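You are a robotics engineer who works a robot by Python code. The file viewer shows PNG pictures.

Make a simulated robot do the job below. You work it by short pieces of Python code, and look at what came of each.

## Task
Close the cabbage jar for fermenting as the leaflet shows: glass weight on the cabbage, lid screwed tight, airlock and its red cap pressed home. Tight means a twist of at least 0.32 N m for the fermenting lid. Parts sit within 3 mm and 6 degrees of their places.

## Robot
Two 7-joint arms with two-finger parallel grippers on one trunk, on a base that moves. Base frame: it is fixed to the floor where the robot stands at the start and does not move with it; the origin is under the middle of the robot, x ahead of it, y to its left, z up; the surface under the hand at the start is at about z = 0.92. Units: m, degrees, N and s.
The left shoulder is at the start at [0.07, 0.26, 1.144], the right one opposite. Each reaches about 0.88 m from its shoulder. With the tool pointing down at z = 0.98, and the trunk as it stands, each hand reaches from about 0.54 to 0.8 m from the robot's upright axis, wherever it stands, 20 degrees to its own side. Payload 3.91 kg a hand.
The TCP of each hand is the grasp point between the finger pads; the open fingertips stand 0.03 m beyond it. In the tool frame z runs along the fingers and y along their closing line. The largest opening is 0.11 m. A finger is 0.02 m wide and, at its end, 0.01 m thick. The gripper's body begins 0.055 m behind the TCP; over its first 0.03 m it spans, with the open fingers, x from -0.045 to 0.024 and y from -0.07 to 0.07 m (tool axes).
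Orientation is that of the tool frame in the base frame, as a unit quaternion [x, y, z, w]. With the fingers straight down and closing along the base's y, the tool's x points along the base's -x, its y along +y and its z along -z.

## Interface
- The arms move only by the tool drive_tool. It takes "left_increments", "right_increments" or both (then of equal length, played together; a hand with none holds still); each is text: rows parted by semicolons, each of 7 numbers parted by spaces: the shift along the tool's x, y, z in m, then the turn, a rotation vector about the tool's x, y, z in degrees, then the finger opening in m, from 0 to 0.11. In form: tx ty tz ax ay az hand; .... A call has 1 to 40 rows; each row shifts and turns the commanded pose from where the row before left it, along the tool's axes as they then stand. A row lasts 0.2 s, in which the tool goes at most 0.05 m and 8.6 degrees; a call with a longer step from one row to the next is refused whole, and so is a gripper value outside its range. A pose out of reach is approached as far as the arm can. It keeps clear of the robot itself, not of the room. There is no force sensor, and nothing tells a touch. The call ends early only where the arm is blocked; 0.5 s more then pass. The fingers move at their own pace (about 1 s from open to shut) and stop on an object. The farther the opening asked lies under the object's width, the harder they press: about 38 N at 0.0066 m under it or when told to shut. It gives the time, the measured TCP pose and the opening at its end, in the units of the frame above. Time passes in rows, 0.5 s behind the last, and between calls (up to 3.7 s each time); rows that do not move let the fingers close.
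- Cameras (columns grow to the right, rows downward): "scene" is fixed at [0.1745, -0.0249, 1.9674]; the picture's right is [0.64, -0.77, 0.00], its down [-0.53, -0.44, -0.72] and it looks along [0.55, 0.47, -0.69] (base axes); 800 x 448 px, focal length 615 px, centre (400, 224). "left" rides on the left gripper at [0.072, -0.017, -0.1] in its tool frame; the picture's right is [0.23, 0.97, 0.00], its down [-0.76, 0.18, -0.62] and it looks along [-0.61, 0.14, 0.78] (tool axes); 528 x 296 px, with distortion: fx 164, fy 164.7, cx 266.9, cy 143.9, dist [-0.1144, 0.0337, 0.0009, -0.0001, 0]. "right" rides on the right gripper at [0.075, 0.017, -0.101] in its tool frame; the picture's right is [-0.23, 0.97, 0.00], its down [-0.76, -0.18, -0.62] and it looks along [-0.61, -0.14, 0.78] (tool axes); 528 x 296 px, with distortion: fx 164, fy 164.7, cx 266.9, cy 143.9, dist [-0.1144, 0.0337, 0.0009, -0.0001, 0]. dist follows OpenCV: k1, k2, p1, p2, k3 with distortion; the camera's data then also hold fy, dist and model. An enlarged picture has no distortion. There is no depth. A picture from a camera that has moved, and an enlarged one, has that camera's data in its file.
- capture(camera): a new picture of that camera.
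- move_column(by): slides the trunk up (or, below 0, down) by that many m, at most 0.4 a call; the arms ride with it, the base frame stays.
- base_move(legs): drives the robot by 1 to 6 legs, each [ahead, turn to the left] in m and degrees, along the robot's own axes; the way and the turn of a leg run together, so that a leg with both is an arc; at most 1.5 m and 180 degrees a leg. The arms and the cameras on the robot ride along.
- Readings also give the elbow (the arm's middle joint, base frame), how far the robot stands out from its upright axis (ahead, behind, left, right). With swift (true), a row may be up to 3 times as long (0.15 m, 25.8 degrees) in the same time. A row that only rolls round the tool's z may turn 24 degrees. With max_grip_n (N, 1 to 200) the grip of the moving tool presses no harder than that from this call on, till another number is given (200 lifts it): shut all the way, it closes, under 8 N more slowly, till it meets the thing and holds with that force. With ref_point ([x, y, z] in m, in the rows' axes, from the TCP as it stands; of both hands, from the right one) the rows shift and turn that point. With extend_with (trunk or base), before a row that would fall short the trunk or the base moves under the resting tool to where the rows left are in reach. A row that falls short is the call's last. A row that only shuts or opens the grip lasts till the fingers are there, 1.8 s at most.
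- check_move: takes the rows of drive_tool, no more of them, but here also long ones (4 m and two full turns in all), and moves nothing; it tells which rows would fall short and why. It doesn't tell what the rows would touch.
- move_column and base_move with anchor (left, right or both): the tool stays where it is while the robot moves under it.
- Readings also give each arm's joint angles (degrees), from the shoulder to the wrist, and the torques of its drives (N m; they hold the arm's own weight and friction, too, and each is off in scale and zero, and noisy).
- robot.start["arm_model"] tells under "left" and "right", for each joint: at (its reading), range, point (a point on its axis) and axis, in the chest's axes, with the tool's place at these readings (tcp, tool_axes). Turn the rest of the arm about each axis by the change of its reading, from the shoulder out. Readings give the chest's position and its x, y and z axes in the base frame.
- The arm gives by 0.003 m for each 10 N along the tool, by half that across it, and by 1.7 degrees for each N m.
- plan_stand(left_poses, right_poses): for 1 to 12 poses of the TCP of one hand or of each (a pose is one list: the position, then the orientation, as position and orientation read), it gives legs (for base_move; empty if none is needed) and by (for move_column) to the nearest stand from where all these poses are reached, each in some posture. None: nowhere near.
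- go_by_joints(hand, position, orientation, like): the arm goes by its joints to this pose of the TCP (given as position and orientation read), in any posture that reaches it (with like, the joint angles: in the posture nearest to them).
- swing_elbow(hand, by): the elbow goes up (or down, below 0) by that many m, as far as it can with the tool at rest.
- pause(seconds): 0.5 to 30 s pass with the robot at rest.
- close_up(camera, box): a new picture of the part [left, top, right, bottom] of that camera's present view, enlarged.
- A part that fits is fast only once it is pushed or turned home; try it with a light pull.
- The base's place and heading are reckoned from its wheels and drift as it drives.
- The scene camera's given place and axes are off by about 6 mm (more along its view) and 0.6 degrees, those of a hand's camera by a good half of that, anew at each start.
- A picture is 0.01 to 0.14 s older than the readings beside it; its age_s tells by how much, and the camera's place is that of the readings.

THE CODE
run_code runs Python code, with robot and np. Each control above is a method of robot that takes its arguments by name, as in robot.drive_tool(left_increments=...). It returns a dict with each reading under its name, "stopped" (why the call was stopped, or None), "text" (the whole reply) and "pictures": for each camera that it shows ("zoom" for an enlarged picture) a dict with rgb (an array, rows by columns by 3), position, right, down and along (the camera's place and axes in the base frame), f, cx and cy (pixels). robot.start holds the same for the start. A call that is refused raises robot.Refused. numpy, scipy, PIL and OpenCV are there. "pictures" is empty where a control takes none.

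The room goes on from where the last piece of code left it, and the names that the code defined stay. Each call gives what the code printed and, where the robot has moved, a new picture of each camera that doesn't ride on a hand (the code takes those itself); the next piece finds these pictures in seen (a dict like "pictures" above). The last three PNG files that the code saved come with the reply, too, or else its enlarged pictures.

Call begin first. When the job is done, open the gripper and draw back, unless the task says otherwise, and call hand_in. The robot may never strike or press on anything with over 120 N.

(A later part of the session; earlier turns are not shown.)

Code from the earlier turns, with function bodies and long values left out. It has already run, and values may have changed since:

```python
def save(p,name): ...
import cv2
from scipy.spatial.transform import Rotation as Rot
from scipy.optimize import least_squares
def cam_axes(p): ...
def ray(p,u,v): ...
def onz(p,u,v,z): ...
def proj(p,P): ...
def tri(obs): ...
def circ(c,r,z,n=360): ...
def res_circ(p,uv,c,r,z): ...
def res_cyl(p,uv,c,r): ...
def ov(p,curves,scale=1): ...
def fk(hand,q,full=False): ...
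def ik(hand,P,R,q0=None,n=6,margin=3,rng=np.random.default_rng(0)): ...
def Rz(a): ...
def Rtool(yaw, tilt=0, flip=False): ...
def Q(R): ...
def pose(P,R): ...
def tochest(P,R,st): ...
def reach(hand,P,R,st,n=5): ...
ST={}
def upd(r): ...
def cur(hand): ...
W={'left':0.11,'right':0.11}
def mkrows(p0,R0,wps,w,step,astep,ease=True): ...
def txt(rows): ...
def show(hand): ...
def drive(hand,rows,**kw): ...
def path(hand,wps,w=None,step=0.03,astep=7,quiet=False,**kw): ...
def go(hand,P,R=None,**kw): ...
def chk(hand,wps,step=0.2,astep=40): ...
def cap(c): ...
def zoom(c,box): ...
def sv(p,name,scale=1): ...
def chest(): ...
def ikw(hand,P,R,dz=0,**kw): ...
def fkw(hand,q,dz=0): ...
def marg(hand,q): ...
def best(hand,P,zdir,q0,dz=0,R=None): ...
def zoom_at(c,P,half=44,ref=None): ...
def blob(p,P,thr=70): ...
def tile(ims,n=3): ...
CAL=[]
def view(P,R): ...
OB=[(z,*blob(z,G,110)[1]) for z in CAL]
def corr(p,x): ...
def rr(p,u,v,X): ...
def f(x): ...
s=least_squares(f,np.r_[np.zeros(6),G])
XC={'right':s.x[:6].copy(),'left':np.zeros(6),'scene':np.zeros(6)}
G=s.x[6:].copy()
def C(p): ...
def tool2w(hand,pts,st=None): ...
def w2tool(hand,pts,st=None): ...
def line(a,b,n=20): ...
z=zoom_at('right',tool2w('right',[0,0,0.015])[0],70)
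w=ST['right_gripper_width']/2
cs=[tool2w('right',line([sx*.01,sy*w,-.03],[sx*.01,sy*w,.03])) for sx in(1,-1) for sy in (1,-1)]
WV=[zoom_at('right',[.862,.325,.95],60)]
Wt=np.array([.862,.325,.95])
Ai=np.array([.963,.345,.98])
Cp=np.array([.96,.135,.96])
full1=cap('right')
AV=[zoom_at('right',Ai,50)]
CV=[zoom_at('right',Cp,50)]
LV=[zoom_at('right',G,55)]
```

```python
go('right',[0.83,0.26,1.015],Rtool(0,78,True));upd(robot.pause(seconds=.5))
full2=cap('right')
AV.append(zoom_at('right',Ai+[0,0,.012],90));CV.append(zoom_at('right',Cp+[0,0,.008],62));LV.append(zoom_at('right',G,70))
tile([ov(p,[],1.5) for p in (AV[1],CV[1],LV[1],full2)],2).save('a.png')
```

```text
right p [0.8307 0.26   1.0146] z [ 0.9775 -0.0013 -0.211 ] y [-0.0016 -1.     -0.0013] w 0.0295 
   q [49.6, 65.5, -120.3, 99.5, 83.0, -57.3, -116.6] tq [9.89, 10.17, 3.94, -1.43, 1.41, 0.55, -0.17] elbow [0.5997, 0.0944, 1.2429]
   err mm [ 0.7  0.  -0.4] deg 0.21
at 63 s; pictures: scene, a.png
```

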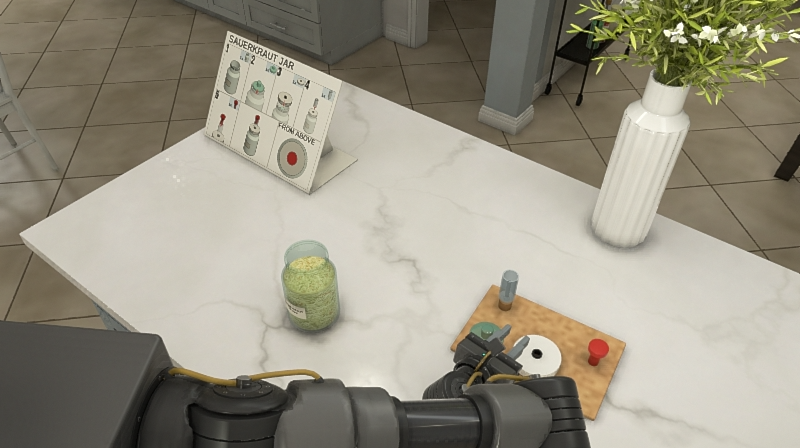

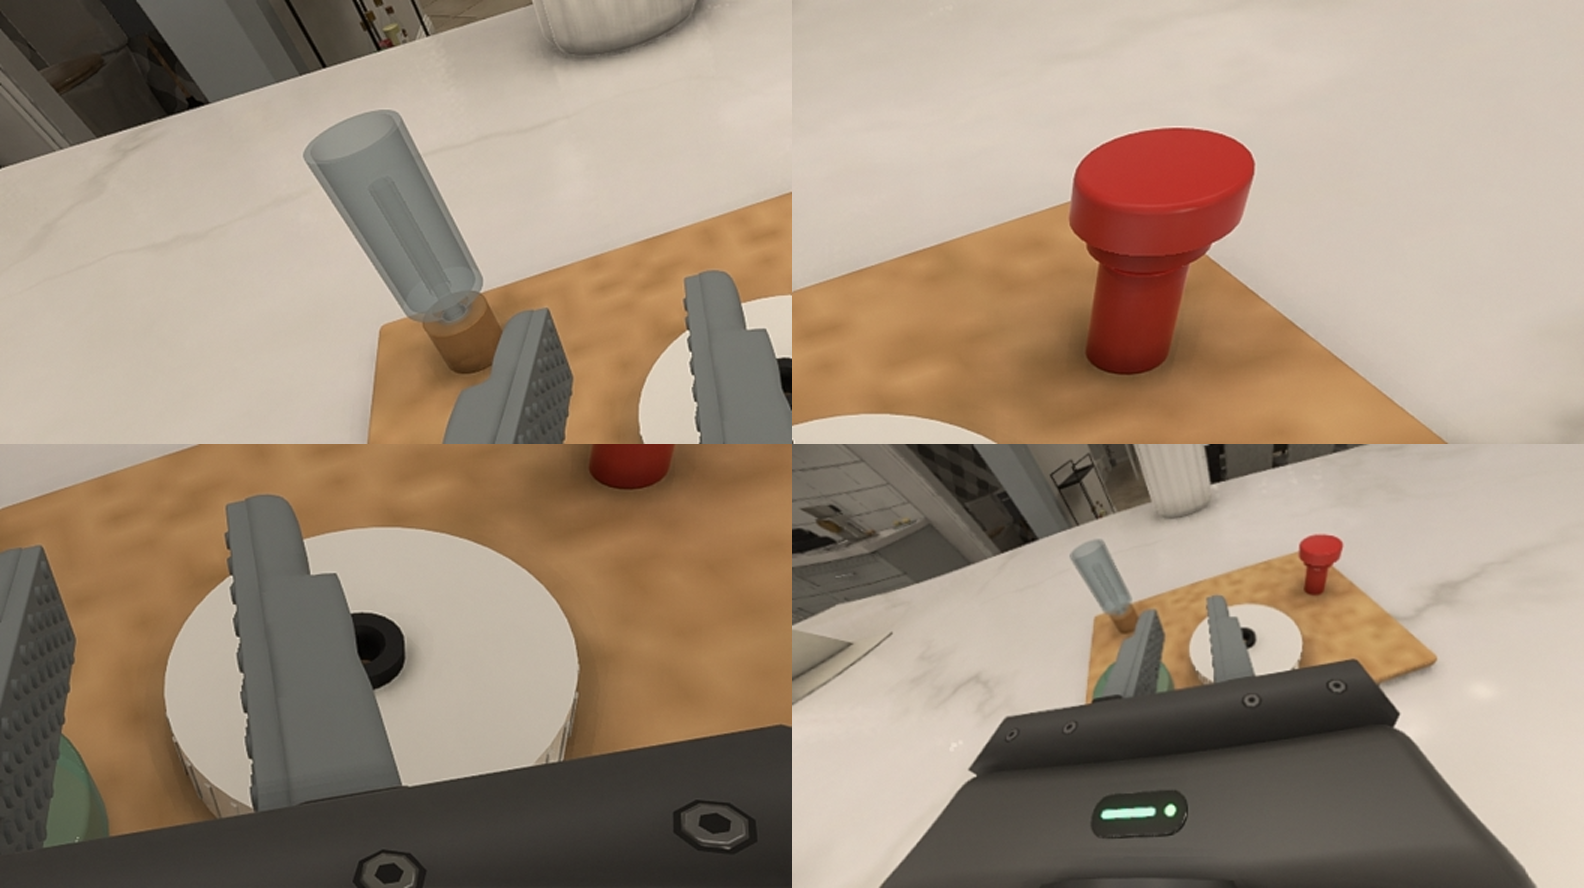

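```python
def rays(p,uv):
    p=C(p);uv=np.array(uv,float)
    if p.get('dist') is not None and np.any(p.get('dist')):
        return np.array(p['position']),np.array([ray(p,u,v)[1] for u,v in uv])
    d=np.c_[(uv[:,0]-p['cx'])/p['f'],(uv[:,1]-p['cy'])/p.get('fy',p['f']),np.ones(len(uv))]@cam_axes(p)
    return np.array(p['position']),d/np.linalg.norm(d,axis=1)[:,None]
def sil(od,c,cyls,axis=None):
    # min signed distance along each ray to a union of (r,z0,z1,round) about a vertical axis at c
    o,d=od;out=[]
    if axis is not None:
        Ra=Rot.from_rotvec([axis[0],axis[1],0]).as_matrix();piv=np.array([c[0],c[1],axis[2]]);o=Ra.T@(o-piv)+piv;d=d@Ra
    for r,z0,z1,e in cyls:
        ctr=np.array([c[0],c[1],(z0+z1)/2]);t0=d@(ctr-o);L=np.hypot(r,(z1-z0)/2)*1.3
        def sd(t):
            P=o+d*t[:,None]-ctr;a=np.hypot(P[:,0],P[:,1])-(r-e);b=np.abs(P[:,2])-((z1-z0)/2-e)
            return np.minimum(np.maximum(a,b),0)+np.hypot(np.maximum(a,0),np.maximum(b,0))-e
        lo,hi=t0-L,t0+L
        for _ in range(40):
            m1=lo+(hi-lo)/3;m2=hi-(hi-lo)/3;k=sd(m1)<sd(m2);hi=np.where(k,m2,hi);lo=np.where(k,lo,m1)
        out.append(sd((lo+hi)/2))
    return np.min(out,axis=0)
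def contour(mask,n=120,border=3):
    cs,_=cv2.findContours(mask.astype(np.uint8),cv2.RETR_EXTERNAL,cv2.CHAIN_APPROX_NONE)
    c=max(cs,key=cv2.contourArea)[:,0,:].astype(float);H,Wd=mask.shape
    ctr=c.mean(0);c=c[(c[:,0]>border)&(c[:,1]>border)&(c[:,0]<Wd-1-border)&(c[:,1]<H-1-border)]
    c=c+0.5*(c-ctr)/np.linalg.norm(c-ctr,axis=1)[:,None]
    return c[np.linspace(0,len(c)-1,n).astype(int)]
def chan(p):
    a=cv2.GaussianBlur(np.asarray(p['rgb']).astype(np.float32),(3,3),0);return a[...,0],a[...,1],a[...,2]
def green(p): r,g,b=chan(p);return (g>r-12)&(g>b+8)
def red(p): r,g,b=chan(p);return r>2.3*g
def white(p): r,g,b=chan(p);return (b>0.72*r)&(r>150)
def cylc(c,cyls,n=48): return [circ(c,r,z,n) for r,z0,z1,e in cyls for z in (z0,z1)]
def rc(p,uv,c,r,z):
    o,d=rays(p,uv);P=o+d*((z-o[2])/d[:,2])[:,None];return np.hypot(P[:,0]-c[0],P[:,1]-c[1])-r
# weight
od=[rays(p,contour(green(p))) for p in WV]
k0=(np.array([(517,1007),(440,930),(594,930),(460,985),(575,983)])-[0,592])/2;k1=np.array([(350,98),(278,170),(405,125),(300,118),(310,245),(430,180)])/1.5
def f(x):
    return np.r_[np.concatenate([sil(o,x,[(x[2],x[3],x[4],.002)]) for o in od]),3*sil(rays(WV[0],k0),x,[(x[5],x[3],x[6],.002)]),3*sil(rays(WV[1],k1),x,[(x[5],x[3],x[6],.002)]),
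       3*rc(WV[0],[(259,114)],x,x[5],x[4]),3*rc(WV[1],[(370/1.5,278/1.5)],x,x[5],x[4])]*1000
s=least_squares(f,[.862,.325,.035,.93,.945,.011,.97],loss='soft_l1',f_scale=.3,x_scale=.001);XW=s.x;print('weight',s.x,np.median(abs(s.fun)))
# cap
od=[rays(p,contour(red(p))) for p in CV]
def capc(x): return [(x[2],x[3],x[4],.001),(x[5],x[6],x[4],.0008),(x[7],x[8],x[4],.0005)]
s=least_squares(lambda x:np.concatenate([sil(o,x,capc(x)) for o in od])*1000,[.96,.135,.018,.975,.987,.01,.93,.013,.967],loss='soft_l1',f_scale=.3,x_scale=.001);XCp=s.x;print('cap',s.x,np.median(abs(s.fun)))
ims=[ov(C(p),cylc(XW,[(XW[2],XW[3],XW[4],0),(XW[5],XW[4],XW[6],0)]),1.5) for p in WV]+[ov(C(p),cylc(XCp,capc(XCp)),1.5) for p in CV]
tile(ims,2).save('a.png')
```

```text
weight [0.8593 0.3243 0.0792 0.9508 0.9508 0.0116 0.9706] 0.00011969278784773607
cap [0.9613 0.1338 0.0186 0.9772 0.9802 0.0098 0.9248 0.0173 0.9643] 0.17409229247158584
at 63 s; pictures: a.png
```

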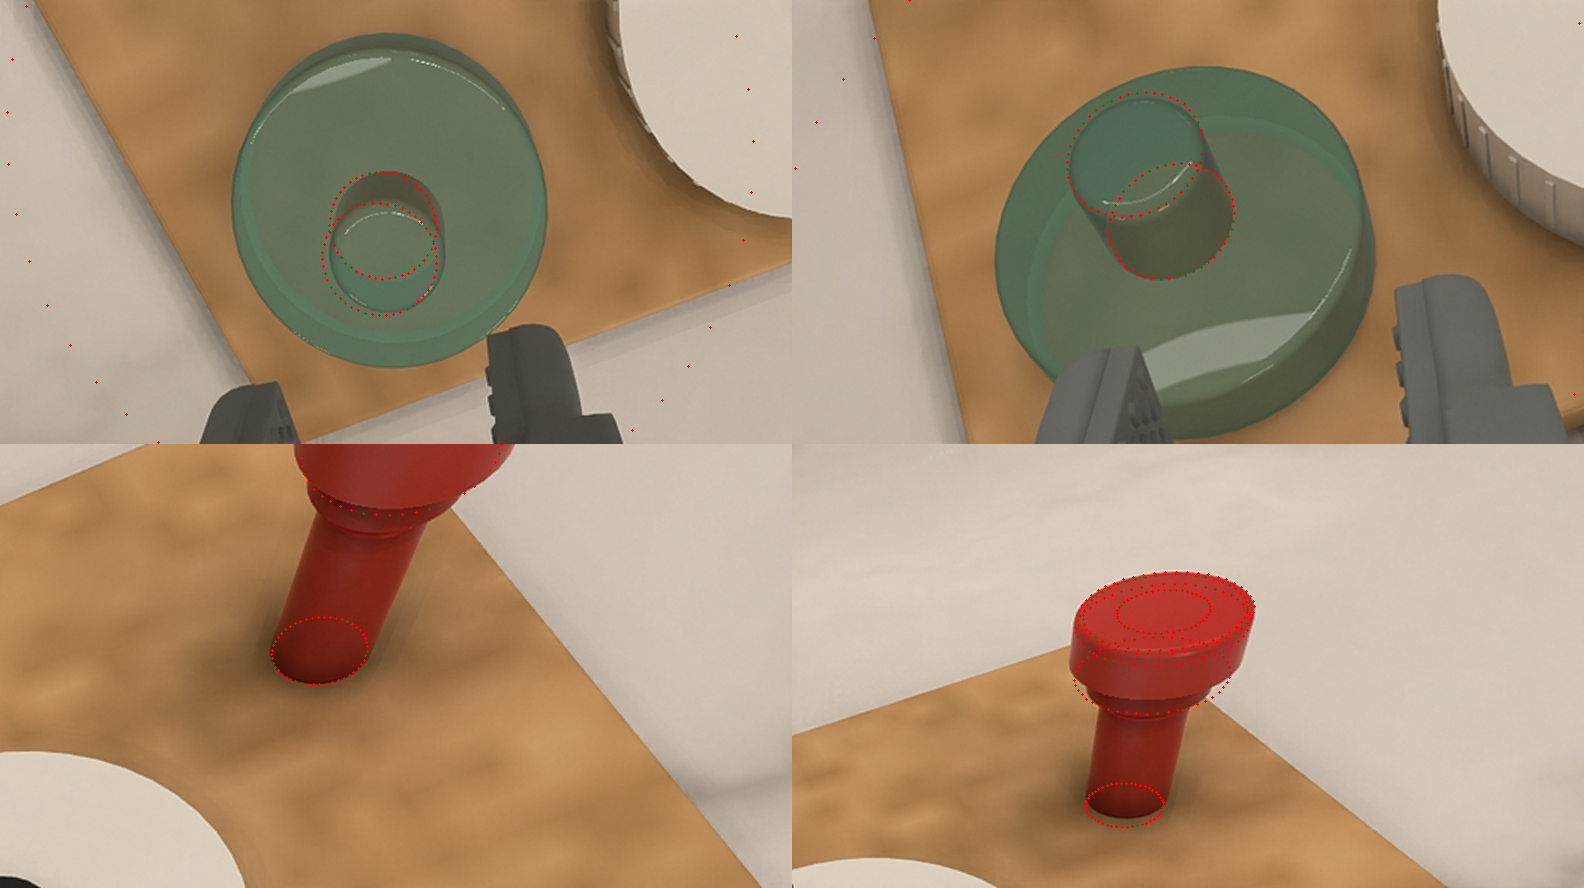

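```python
def fit(f,x0,sd,name):
    x0=np.array(x0,float);sd=np.array(sd,float)
    s=least_squares(lambda x:np.r_[f(x)*1000,(x-x0)/sd*0.5],x0,loss='soft_l1',f_scale=.5,x_scale=.001,bounds=(x0-4*sd,x0+4*sd))
    print(name,s.x,'med %.2f p90 %.2f'%(np.median(abs(s.fun[:-len(x0)])),np.percentile(abs(s.fun[:-len(x0)]),90)));return s.x
od=[rays(p,contour(green(p))) for p in WV]
def f(x):
    return np.r_[np.concatenate([sil(o,x,[(x[2],x[3],x[3]+x[4],.002)]) for o in od]),3*sil(rays(WV[0],k0),x,[(x[5],x[3],x[6],.002)]),3*sil(rays(WV[1],k1),x,[(x[5],x[3],x[6],.002)]),
       3*rc(WV[0],[(259,114)],x,x[5],x[3]+x[4]),3*rc(WV[1],[(370/1.5,278/1.5)],x,x[5],x[3]+x[4])]
XW=fit(f,[.86,.324,.035,.932,.018,.0115,.97],[.003,.003,.001,.003,.002,.001,.003],'weight')
od=[rays(p,contour(red(p))) for p in CV]
def capc(x): return [(x[2],x[4]-x[3],x[4],.001),(x[5],x[6],x[4],.0008),(x[7],x[4]-x[8],x[4],.0005)]
XCp=fit(lambda x:np.concatenate([sil(o,x,capc(x)) for o in od]),[.961,.134,.0185,.012,.982,.0098,.93,.013,.02],[.003,.003,.001,.001,.003,.001,.003,.0005,.001],'cap')
# lid top face
LP=[CAL[i] for i in (2,3,5,7,10)]+[LV[0]]
def lidtop(p):
    c=contour(white(p),150);return c[np.abs(rc(p,c,G,.046,.95))<.004]
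l0=(np.array([(1170,497),(1050,520),(950,600),(916,700),(960,800),(1100,866),(1250,838),(1350,750),(1378,660),(1330,550)])-[792,444])/1.5
l1=(np.array([(385,527),(500,552),(578,670),(530,765),(165,690),(200,600),(215,782)])-[0,444])/1.5
cs_=[lidtop(p) for p in LP[:-1]]
XL=fit(lambda x:np.r_[np.concatenate([rc(p,c,x,x[2],x[3]) for p,c in zip(LP,cs_)]),3*rc(LV[0],l0,x,x[2],x[3]),3*rc(LV[1],l1,x,x[2],x[3])],[G[0],G[1],.046,.95],[.003]*4,'lid')
# airlock
a_top=np.array([(304,154),(345,118),(385,110),(402,121),(370,155),(325,169)])/1.5
a_side=np.array([(330,199),(380,276),(430,178),(470,255)])/1.5
a_bot=np.array([(425,322),(465,308),(483,285)])/1.5
b_side=(np.array([(985,50),(1120,300),(1195,48),(1265,230)])-[792,0])/1.5
b_bot=(np.array([(1190,361),(1250,335),(1283,288)])-[792,0])/1.5
b_sock=(np.array([(1318,400),(1300,435),(1270,443)])-[792,0])/1.5
a_sock=np.array([(465,373),(445,362),(490,366)])/1.5
def f(x):
    return np.r_[rc(AV[1],a_top,x,x[2],x[4]),res_cyl(C(AV[1]),a_side,x,x[2]),rc(AV[1],a_bot,x,x[2],x[3]),res_cyl(C(AV[0]),b_side,x,x[2]),rc(AV[0],b_bot,x,x[2],x[3]),rc(AV[0],b_sock,x,x[5],x[6]),rc(AV[1],a_sock,x,x[5],x[6])]
XA=fit(f,[.962,.343,.016,.955,1.02,.012,.931],[.005,.005,.002,.01,.01,.002,.002],'air')
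ims=[ov(C(p),cylc(XW,[(XW[2],XW[3],XW[3]+XW[4],0),(XW[5],XW[3]+XW[4],XW[6],0)]),1.5) for p in WV]+[ov(C(p),cylc(XCp,capc(XCp)),1.5) for p in CV]+[ov(C(p),cylc(XA,[(XA[2],XA[3],XA[4],0),(XA[5],XA[6],XA[6]+.02,0)]),1.5) for p in AV]+[ov(C(p),cylc(XL,[(XL[2],.931,XL[3],0)]),1.5) for p in LV]
tile(ims,2).save('a.png')
```

```text
weight [0.8564 0.3233 0.0359 0.941  0.01   0.0113 0.9743] med 1.95 p90 9.91
cap [0.9609 0.134  0.0179 0.0147 0.9808 0.0098 0.9252 0.0137 0.0213] med 0.26 p90 0.91
lid [0.8863 0.2228 0.0466 0.9494] med 0.38 p90 0.76
air [0.9636 0.3459 0.0174 0.9604 1.0254 0.0142 0.9288] med 0.54 p90 1.46
at 63 s; pictures: a.png
```

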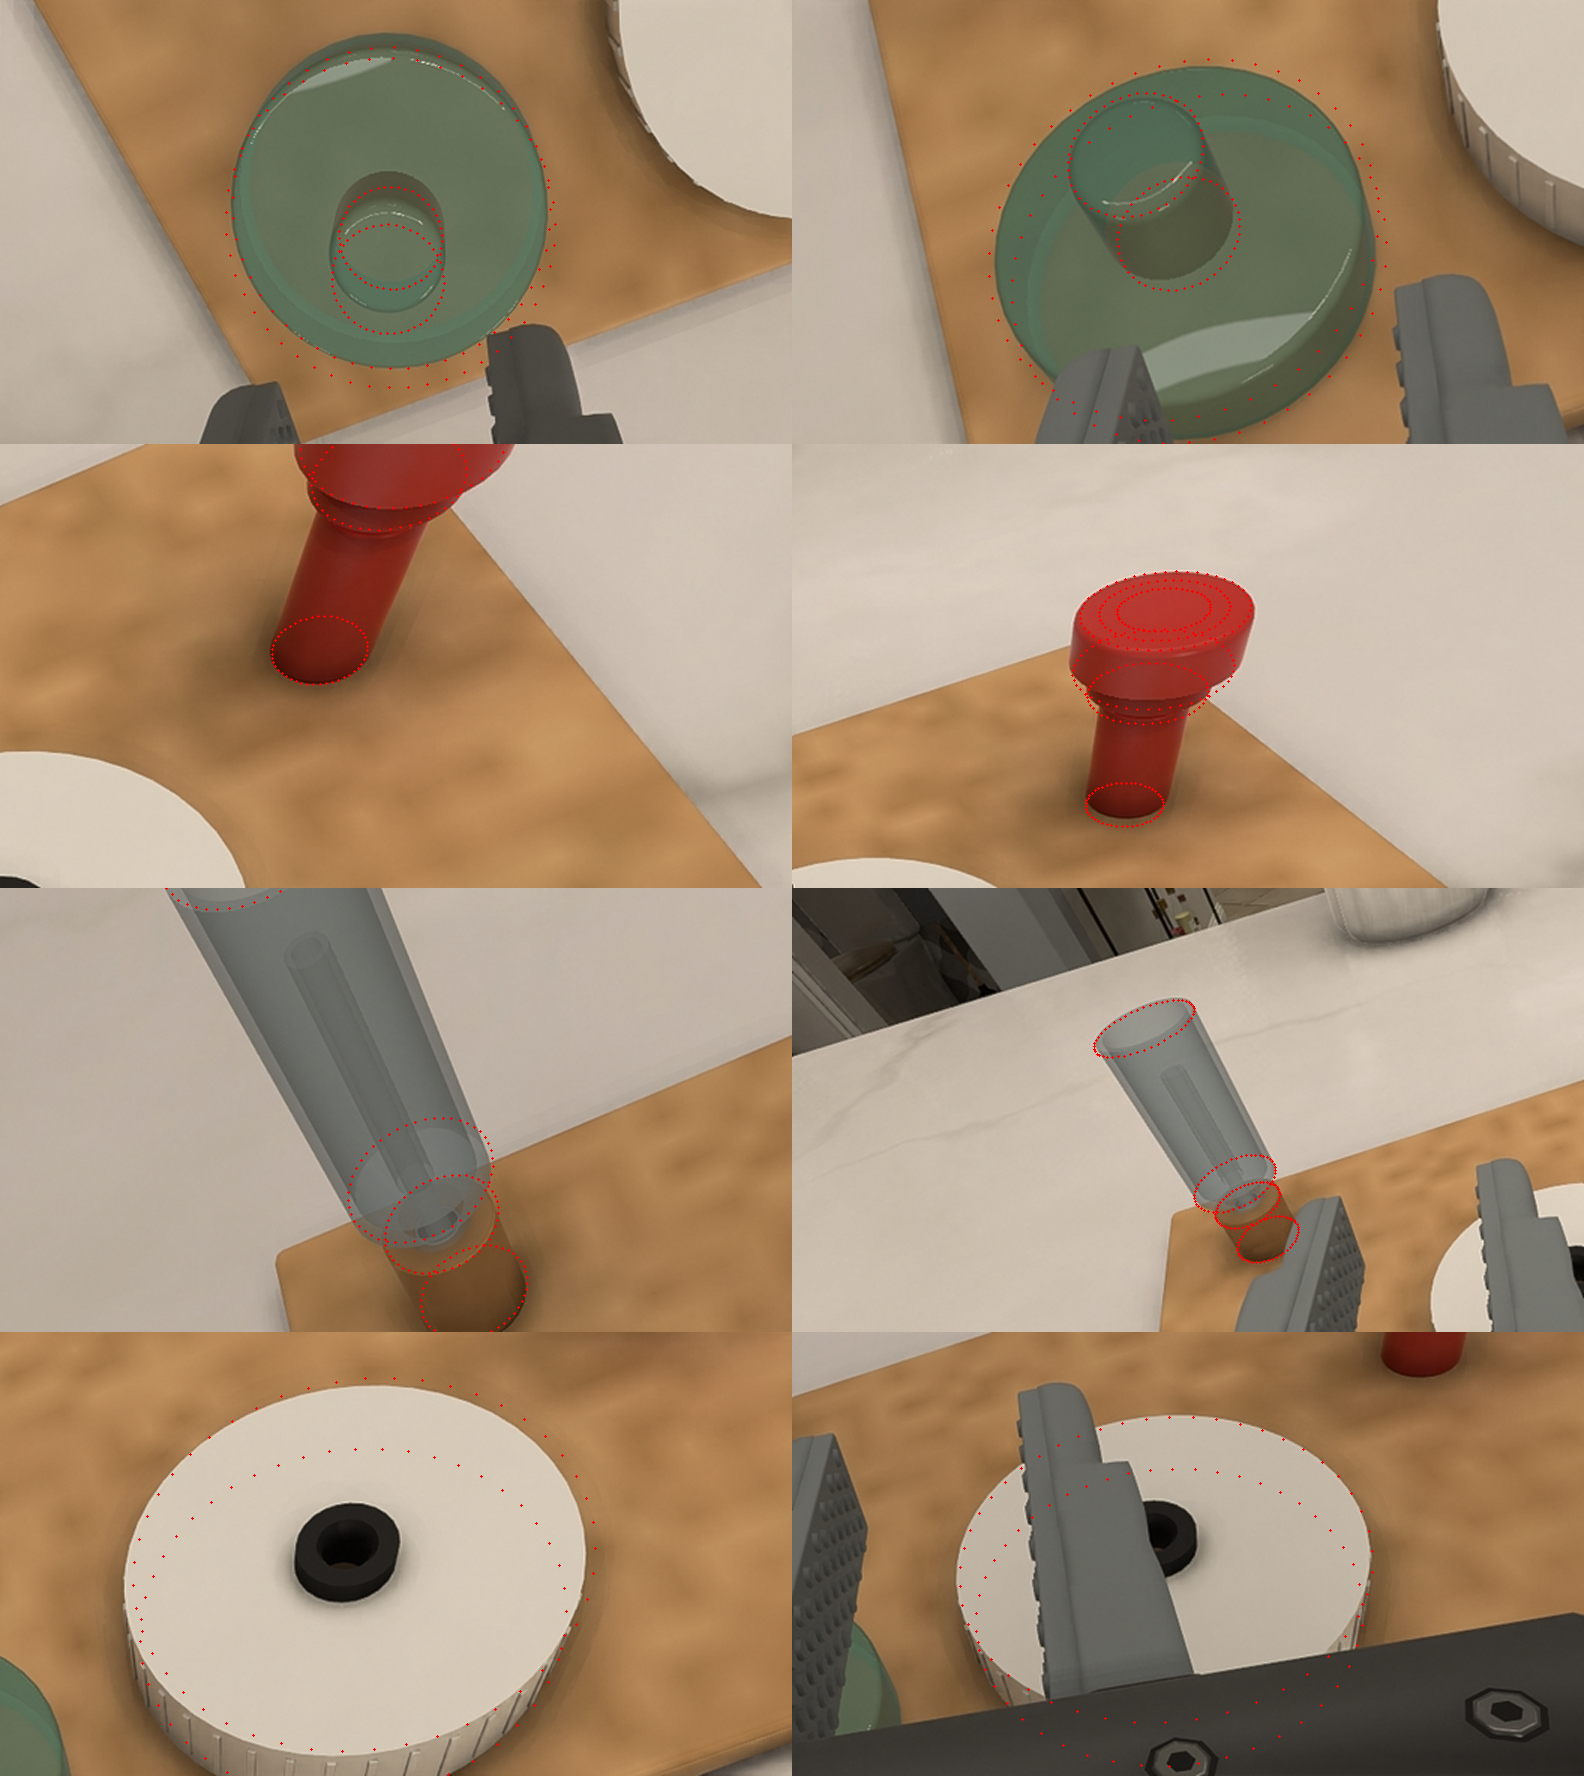

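```python
go('right',[0.80,0.30,1.05],Rtool(0,45,True),quiet=True)
go('right',[0.86,0.26,1.06],Rtool(180))
ref=cap('right')
def probe(tag):
    z=zoom_at('right',G,44,ref);b=blob(z,G,110);print(tag,cur('right')[0],ST['right_orientation'],b[1],onz(C(z),*b[1],G[2]),ST['right_joint angles'])
probe('0')
for k in range(3):
    drive('right',[[0,0,0,0,0,0,.03]]);probe('zero')
for k in range(3):
    drive('right',[[.01,0,0,0,0,0,.03]]);drive('right',[[-.01,0,0,0,0,0,.03]]);probe('x+-')
for k in range(2):
    drive('right',[[0,.01,0,0,0,0,.03]]);drive('right',[[0,-.01,0,0,0,0,.03]]);probe('y+-')
for k in range(4):
    drive('right',[[0,.001,0,0,0,0,.03]]);probe('y+1')
upd(robot.pause(seconds=2));probe('p')
sv(ref,'a.png')
```

```text
right p [0.8597 0.2587 1.0584] z [-0.006  0.004 -1.   ] y [ 0.004 -1.    -0.004] w 0.0295 
   q [88.4, 61.4, -98.5, 63.6, -81.0, 4.0, -52.6] tq [15.69, -0.29, 5.9, -3.62, 0.08, 0.28, -0.12] elbow [0.6536, 0.1537, 1.3616]
   err mm [-0.3 -1.3 -1.6] deg 0.47
0 [0.8597 0.2587 1.0584] [1.0, 0.002, -0.003, -0.002] [233.4666 135.0309] [0.8867 0.2241 0.9512] [88.4, 61.4, -98.5, 63.6, -81.0, 4.0, -52.6]
zero [0.8595 0.2592 1.0585] [1.0, 0.002, -0.003, -0.001] [234.8693 133.8352] [0.8867 0.2241 0.9512] [88.4, 61.4, -98.5, 63.6, -80.9, 4.0, -52.6]
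zero [0.8596 0.2591 1.0583] [1.0, 0.003, -0.003, -0.001] [235.1966 134.7752] [0.8866 0.224  0.9512] [88.4, 61.4, -98.5, 63.6, -80.9, 4.0, -52.6]
zero [0.8595 0.2592 1.0583] [1.0, 0.003, -0.003, -0.001] [235.0792 133.9527] [0.8867 0.2241 0.9512] [88.4, 61.4, -98.5, 63.6, -80.9, 4.0, -52.6]
x+- [0.8585 0.259  1.058 ] [1.0, 0.003, -0.002, -0.001] [232.129  130.5065] [0.8855 0.2237 0.9512] [88.2, 61.5, -98.2, 63.9, -80.9, 3.8, -52.5]
x+- [0.8583 0.2582 1.0578] [1.0, 0.0, -0.001, -0.001] [228.0728 132.8535] [0.8867 0.2213 0.9512] [91.1, 61.4, -103.7, 64.7, -78.7, 6.1, -51.3]
x+- [0.8599 0.259  1.06  ] [1.0, 0.0, -0.001, -0.002] [232.6742 128.5221] [0.8857 0.2239 0.9512] [93.8, 61.1, -108.8, 65.8, -76.7, 8.2, -49.9]
y+- [0.8583 0.2591 1.0593] [1.0, 0.0, -0.002, -0.001] [233.0341 130.108 ] [0.8861 0.2225 0.9512] [96.8, 60.7, -114.8, 66.8, -73.9, 10.7, -48.3]
y+- [0.8603 0.2592 1.059 ] [1.0, 0.0, -0.002, -0.001] [232.089  131.6339] [0.8862 0.2224 0.9512] [96.7, 60.7, -114.6, 66.7, -74.1, 10.6, -48.5]
y+1 [0.8583 0.2588 1.0588] [1.0, 0.0, -0.002, -0.001] [227.6206 130.8454] [0.8859 0.2234 0.9512] [96.7, 60.9, -114.6, 66.9, -74.0, 10.5, -48.4]
y+1 [0.8602 0.2571 1.0591] [1.0, 0.001, -0.002, -0.002] [224.3232 135.7511] [0.886  0.2241 0.9512] [96.6, 60.8, -114.6, 66.5, -74.0, 10.7, -48.7]
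y+1 [0.8608 0.2559 1.0586] [1.0, 0.001, -0.002, -0.002] [218.4938 137.0974] [0.8851 0.2241 0.9512] [96.7, 61.0, -114.7, 66.5, -74.1, 10.7, -48.9]
y+1 [0.861  0.2559 1.0586] [1.0, 0.001, -0.002, -0.001] [218.0618 137.9539] [0.8852 0.2242 0.9512] [96.7, 61.0, -114.7, 66.5, -74.1, 10.7, -48.9]
p [0.861  0.2558 1.0584] [1.0, 0.001, -0.002, -0.001] [217.7999 138.1253] [0.8852 0.2242 0.9512] [96.7, 60.9, -114.7, 66.4, -74.0, 10.7, -48.9]
at 79 s; pictures: scene, a.png
```

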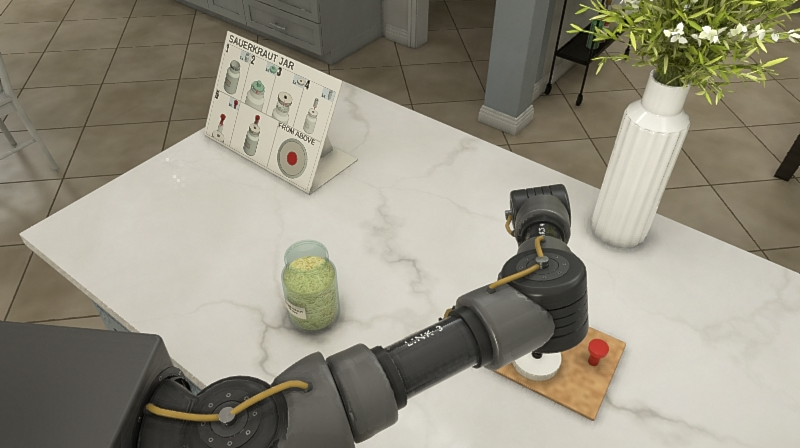

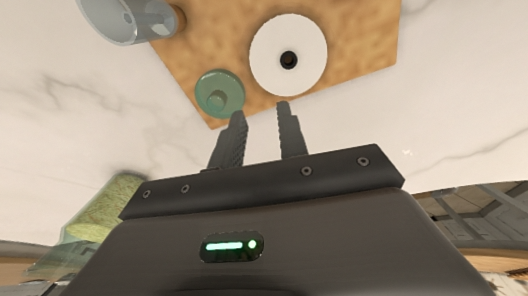

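```python
CMD={h:cur(h) for h in('left','right')}
def blend(hand,k):
    p,R=CMD[hand];pm,Rm=cur(hand)
    CMD[hand]=(p+k*(pm-p),R@Rot.from_rotvec(k*Rot.from_matrix(R.T@Rm).as_rotvec()).as_matrix())
def sync(hand): CMD[hand]=cur(hand)
def path(hand,wps,w=None,step=0.03,astep=7,quiet=False,k=0.35,**kw):
    if w is not None: W[hand]=w
    p,R=CMD[hand];r=drive(hand,mkrows(p,R,wps,W[hand],step,astep),**kw)
    CMD[hand]=(np.array(wps[-1][0],float),wps[-1][1]);p,R=cur(hand)
    notes=[l for l in r['text'].split('\n') if any(s in l for s in('short','reach','block','touch','stop'))]
    if notes: print('NOTE',notes)
    if r['stopped'] or any('short' in l for l in notes): sync(hand)
    else: blend(hand,k)
    if not quiet:
        show(hand);print('   err mm',1000*(p-wps[-1][0]),'deg %.2f'%np.degrees(Rot.from_matrix(R.T@wps[-1][1]).magnitude()))
    return r
def go(hand,P,R=None,**kw):
    if R is None:R=CMD[hand][1]
    return path(hand,[(np.array(P,float),R)],**kw)
def grip(hand,w,n=1,**kw):
    W[hand]=w;r=drive(hand,[[0,0,0,0,0,0,w]]*n,**kw);print(hand,'width',ST[hand+'_gripper_width']);return r
Jc=np.array([.698,.652]);JV=[]
path('right',[([0.82,0.34,1.14],Rtool(180)),([0.74,0.52,1.21],Rtool(200)),([0.70,0.65,1.20],Rtool(220))],w=0.11)
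upd(robot.pause(seconds=.5));JV.append(zoom_at('right',[*Jc,1.09],80))
go('right',[.70,.65,1.20],Rtool(130),quiet=True);upd(robot.pause(seconds=.5));JV.append(zoom_at('right',[*Jc,1.09],80))
go('right',[.70,.65,1.20],Rtool(45),quiet=True);upd(robot.pause(seconds=.5));JV.append(zoom_at('right',[*Jc,1.09],80))
go('right',[.70,.65,1.20],Rtool(180),quiet=True)
go('right',[.70,.65,1.20],Rtool(310));upd(robot.pause(seconds=.5));JV.append(zoom_at('right',[*Jc,1.09],80))
tile([ov(p,[],1.5) for p in JV],2).save('a.png')
```

```text
right p [0.6974 0.6489 1.1999] z [ 0.0014 -0.0038 -1.    ] y [ 0.6446 -0.7645  0.0038] w 0.1099 
   q [116.1, 16.2, -122.7, 82.2, -68.9, 28.1, -31.3] tq [21.24, 0.19, 6.19, -5.84, 0.05, -0.01, -0.02] elbow [0.6275, 0.4183, 1.5187]
   err mm [-2.6 -1.1 -0.1] deg 0.26
right p [0.6995 0.6499 1.2004] z [ 0.0008  0.0018 -1.    ] y [0.7667 0.6421 0.0018] w 0.1099 
   q [117.9, 15.2, -127.3, 82.9, -63.9, 30.1, -119.2] tq [20.23, -0.59, 6.18, -6.01, 0.06, 0.06, -0.14] elbow [0.6249, 0.423, 1.5301]
   err mm [-0.5 -0.1  0.4] deg 0.13
at 101 s; pictures: scene, a.png
```

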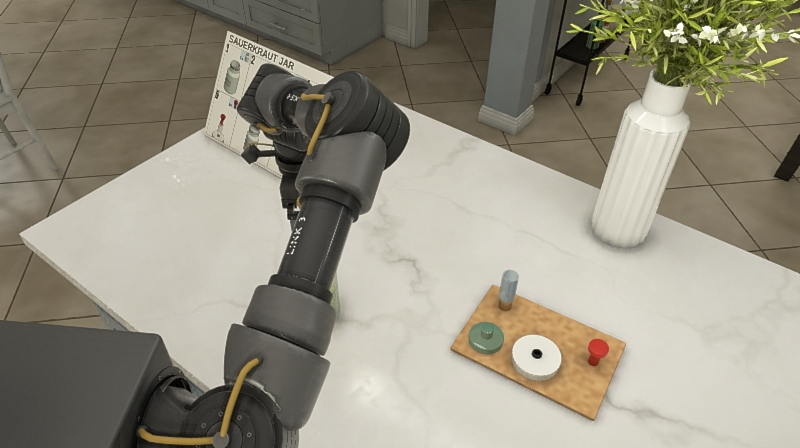

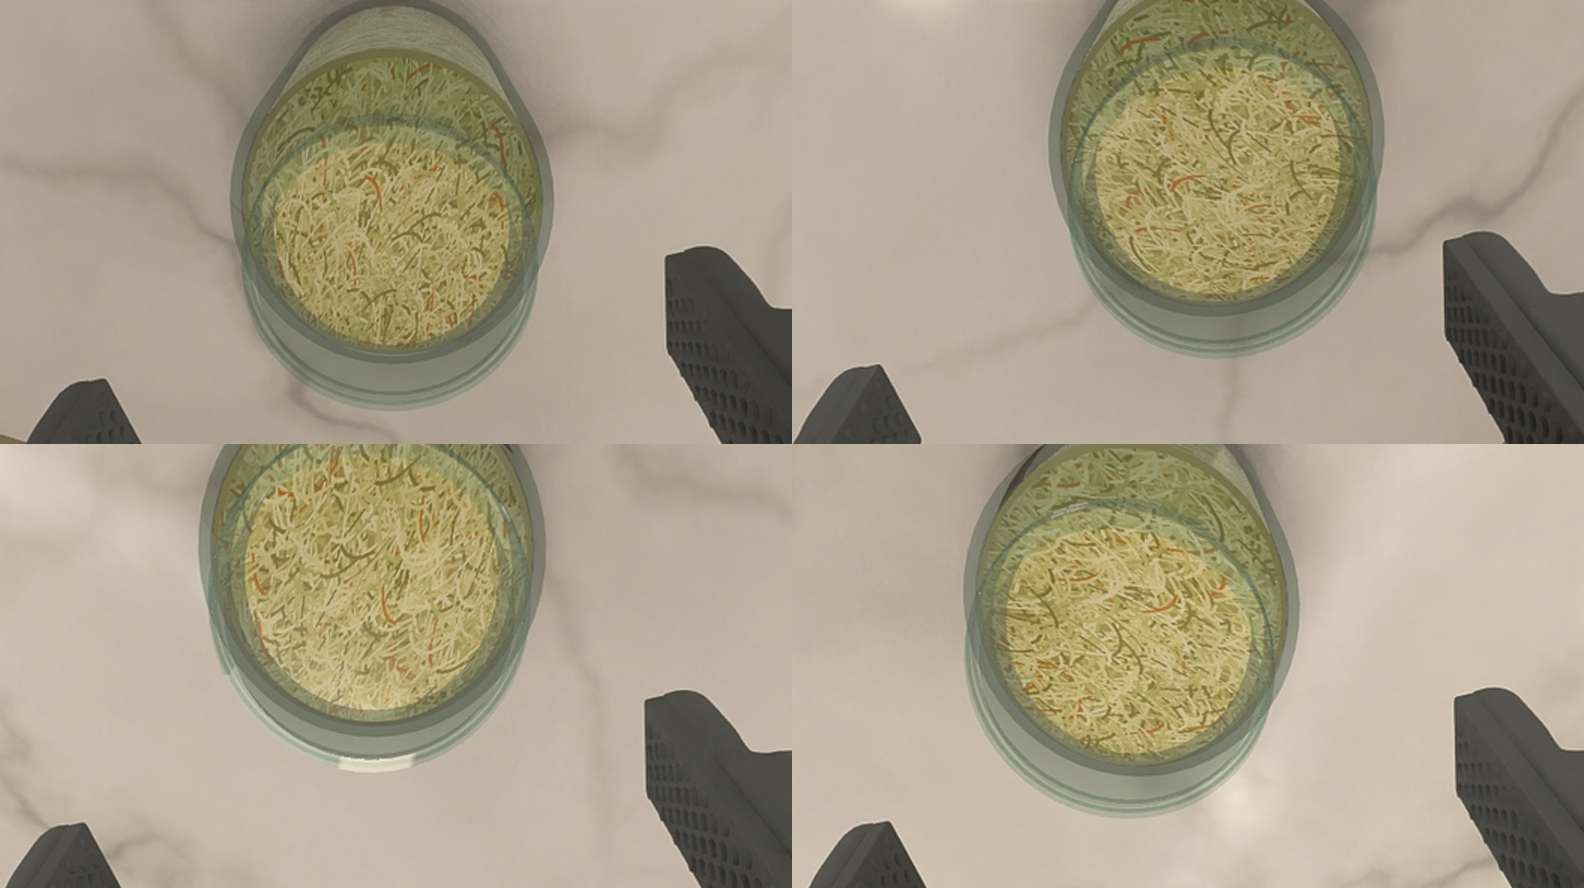

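```python
off=np.array([[0,0],[792,0],[0,444],[792,444]])
def P_(L): return [(np.array(l,float)-o+.5)/1.5-.5 for l,o in zip(L,off)]
rim=P_([[(390,410),(300,381),(480,381),(255,325),(528,322)],[(1225,358),(1130,325),(1320,322),(1080,255),(1366,250)],[(375,772),(280,740),(465,738),(225,672),(518,665)],[(1122,818),(1020,782),(1215,785),(972,700),(1265,722)]])
sho=P_([[(231,200),(553,195),(400,362)],[(1049,140),(1384,135),(1225,314)],[(199,550),(546,535),(375,736)],[(964,590),(1299,610),(1135,775)]])
cab=P_([[(390,47),(245,190),(541,190),(395,349)],[(1062,140),(1370,135),(1225,301)],[(212,550),(533,540),(375,722)],[(977,590),(1286,610),(1135,762)]])
inn=P_([[(275,240),(510,235)],[(1097,180),(1340,175)],[(247,585),(497,580)],[(1006,630),(1250,650)]])
def f(x):
    return np.concatenate([np.r_[rc(p,a,x,x[2],x[3]),rc(p,b,x,x[4],x[5]),rc(p,c,x,x[6],x[7]),res_cyl(C(p),d,x,x[8])] for p,a,b,c,d in zip(JV,rim,sho,cab,inn)])
XJ=fit(f,[.69,.65,.042,1.099,.055,1.04,.051,1.04,.038],[.01,.01,.003,.01,.003,.01,.003,.01,.003],'jar')
print(f(XJ)*1000)
tile([ov(C(p),[circ(XJ,XJ[2],XJ[3],60),circ(XJ,XJ[8],XJ[3],60),circ(XJ,XJ[4],XJ[5],40),circ(XJ,XJ[4],.92,40)],1.5) for p in JV],2).save('a.png')
```

```text
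jar [0.687  0.6432 0.04   1.1022 0.0541 1.0452 0.0501 1.0431 0.0333] med 0.37 p90 1.47
[ 0.6708  1.1171  0.4381  0.8839  0.8236 -0.0774 -0.5022  1.3732 -0.9142
 -0.3638 -0.1148  0.9107  0.0345  1.7068 -0.3411 -1.2564  0.2323 -0.4801
 -0.2702  0.0418 -0.0794 -0.1696  0.159  -0.0897 -0.3451  1.7183 -0.9701
 -0.02   -0.369  -0.4614  0.1804 -0.0306  0.1179  0.0557  0.2699  0.5069
  0.3427 -0.1061 -2.3308 -0.1512 -1.2103  0.3532 -1.4987 -0.2984  0.9842
 -0.2558  0.598  -0.83    0.1383  0.606  -1.0322 -1.7539  3.2902]
at 101 s; pictures: a.png
```

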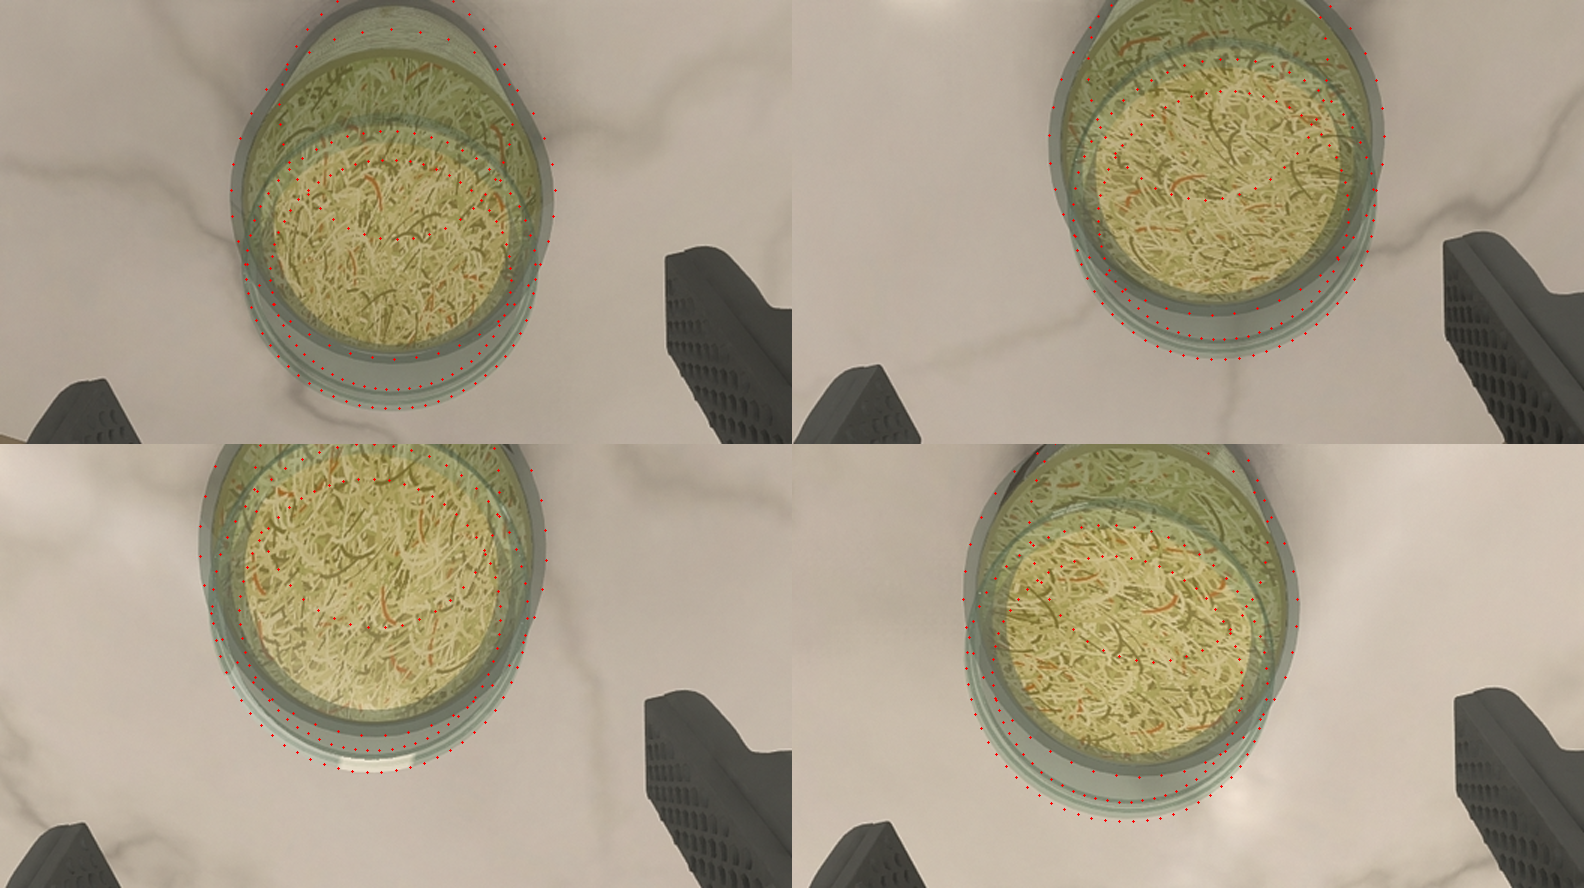

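```python
Jc=XJ[:2].copy()
show('left')
for yaw in (-10,-35,-55):
  for fl in (True,False):
    R=Rtool(yaw,90,fl);P=np.r_[Jc,1.05]-0.02*R[:,2]
    ss=ikw('left',P,R,n=8);out=[]
    for q in ss:
        q,m,e=best('left',P,R[:,2],q,R=R)
        if not any(np.abs(q-o).max()<15 for o in out):
            out.append(q);q2,m2,e2=best('left',P-0.14*R[:,2]+[0,0,.04],R[:,2],q,R=R)
            print(yaw,fl,np.round(q),'m %.0f'%m,np.round(fkw('left',q)[2][3],2),'| back',np.round(q2),'m %.0f'%m2)
```

```text
left p [0.1934 0.9822 1.4751] z [ 0.0038  0.0012 -1.    ] y [-0.5739  0.8189 -0.0012] w 0.11 
   q [-7.0, 146.9, 34.0, 107.4, -83.5, 58.6, 133.3] tq [8.72, 7.35, 6.36, -5.88, 0.01, 0.11, 0.02] elbow [-0.0519, 0.9122, 1.6946]
-10 True [  47.    1.  -96.   75.   36.  -19. -132.] m 24 [0.25 0.86 1.11] | back [  44.   18. -102.  110.   50.  -29. -151.] m 21
-10 True [  36.   -0.  -76.   77.   23.  -13. -147.] m 23 [0.21 0.82 1.07] | back [  44.   18. -102.  110.   50.  -29. -151.] m 21
-10 False [ 42.   1. -86.  76.  30. -15.  40.] m 24 [0.23 0.84 1.09] | back [ 27.  17. -77. 111.  29. -25.  21.] m 33
-10 False [ 17. -13. -36.  78.  -7.  -9.   1.] m 10 [0.17 0.71 1.03] | back [ 20.  14. -66. 112.  19. -24.  17.] m 32
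-35 True [ 27. -21.   2.  58. -59. -15. 167.] m 2 [0.24 0.71 1.07] | back [ 20. -19.  19.  88. -87. -24. 190.] m -18
-35 True [  57.    5. -102.   67.   22.    9. -115.] m 28 [0.26 0.9  1.16] | back [  52.   29.  -90.   98.   12.    5. -125.] m 46
-35 True [  50.    5.  -86.   68.    9.   12. -127.] m 28 [0.24 0.89 1.13] | back [  52.   29.  -90.   98.   12.    5. -125.] m 46
-35 False [ 31.  -7. -32.  64. -38.   3.  11.] m 16 [0.22 0.79 1.07] | back [ 44.  28. -75.  98.   0.   5.  49.] m 46
-35 False [ 38.   1. -54.  67. -19.  10.  29.] m 24 [0.22 0.84 1.08] | back [ 33.  23. -54.  97. -19.   4.  40.] m 46
-55 True [  62.   -3. -114.   42.   32.   39.  -94.] m 20 [0.3  0.86 1.19] | back [  61.   22.  -90.   71.    0.   41. -118.] m 45
-55 True [  55.   -1.  -76.   46.  -19.   41. -138.] m 22 [0.28 0.87 1.16] | back [  61.   22.  -90.   71.    0.   41. -118.] m 45
-55 True [  58.   -0.  -90.   48.   -0.   42. -122.] m 23 [0.29 0.87 1.17] | back [  61.   22.  -90.   71.    0.   41. -118.] m 45
-55 False [  62.   -3. -114.   42.   32.   39.   85.] m 20 [0.3  0.87 1.19] | back [ 58.  22. -82.  71. -10.  41.  55.] m 45
-55 False [ 53.  -6. -57.  37. -43.  37.  20.] m 17 [0.29 0.84 1.16] | back [ 58.  22. -82.  71. -10.  41.  55.] m 45
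at 101 s; pictures: none, as the robot has not moved
```

```python
path('right',[([0.70,0.65,1.21],Rtool(220)),([0.76,0.50,1.21],Rtool(200)),([0.85,0.33,1.10],Rtool(180))],w=0.05,step=.04,astep=8)
RL=Rtool(-35,90,True)
P=np.r_[Jc,1.22]-0.27*RL[:,2]
q,m,e=best('left',P,RL[:,2],[52,29,-90,98,12,5,-125],R=RL);print(P,q,m,e)
try:
    r=upd(robot.go_by_joints(hand='left',position=[float(v) for v in P],orientation=[float(v) for v in Q(RL)],like=[float(v) for v in q]));print(r['stopped']);sync('left');show('left')
except robot.Refused as ex: print('refused',ex)
sv(cap('left'),'a.png',2)
```

```text
right p [0.8486 0.3293 1.0998] z [ 0.002  0.004 -1.   ] y [ 0.    -1.    -0.004] w 0.0498 
   q [109.7, 53.4, -130.1, 75.5, -69.1, 17.2, -33.8] tq [17.78, -5.9, 6.18, -5.05, 0.0, 0.05, 0.0] elbow [0.6615, 0.1927, 1.433]
   err mm [-1.4 -0.7 -0.2] deg 0.26
[0.4658 0.7981 1.22  ] [  52.2689   47.8644  -69.4287  122.8752   -5.4929   -1.7002 -115.158 ] 21.124763365077555 0.0006990746970883325
None
left p [0.4664 0.798  1.2208] z [ 0.8212 -0.5706  0.0023] y [-0.5706 -0.8212 -0.0022] w 0.11 
   q [52.7, 47.9, -71.0, 122.6, -4.0, -1.7, -115.8] tq [13.69, 4.21, 12.11, 4.17, 2.12, 0.49, 0.0] elbow [0.0393, 1.0604, 1.2147]
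at 112 s; pictures: scene, a.png
```

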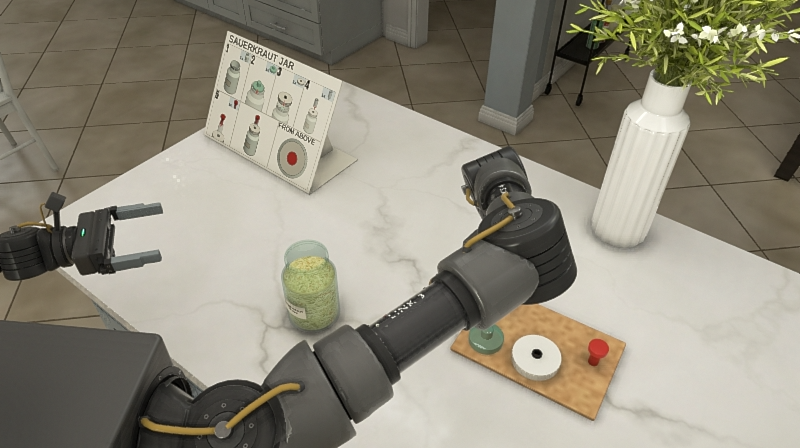

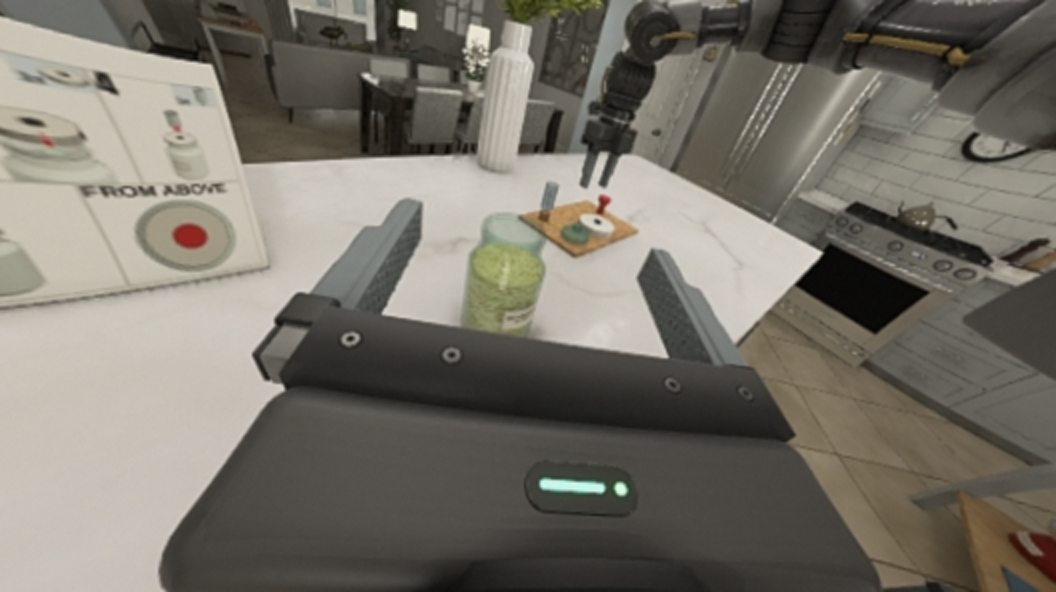

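```python
LC=[zoom_at('left',G,44)]
go('left',np.r_[Jc,1.12]-0.13*RL[:,2],RL,quiet=True);upd(robot.pause(seconds=.5))
JL=[zoom_at('left',[*Jc,1.05],110)];LC.append(zoom_at('left',G,44))
go('left',np.r_[Jc,1.03]-0.11*RL[:,2],RL);upd(robot.pause(seconds=.5))
JL.append(zoom_at('left',[*Jc,1.065],80))
cs=[circ(XJ,.042,1.10,60),circ(XJ,.055,1.045,60),circ(XJ,.055,.92,60)]
tile([ov(p,[],2) for p in JL],1).save('a.png');sv(JL[1]['full'],'b.png',2)
```

```text
left p [0.5955 0.7057 1.0309] z [ 0.8168 -0.5769  0.0027] y [-0.5769 -0.8168 -0.0009] w 0.11 
   q [43.6, 18.3, -80.0, 82.1, 4.4, 12.3, -133.0] tq [15.77, -1.11, 10.35, 6.07, 1.62, 0.68, 0.01] elbow [0.1645, 0.9389, 1.1078]
   err mm [-1.3578 -0.6352  0.9   ] deg 0.28
at 117 s; pictures: scene, a.png, b.png
```

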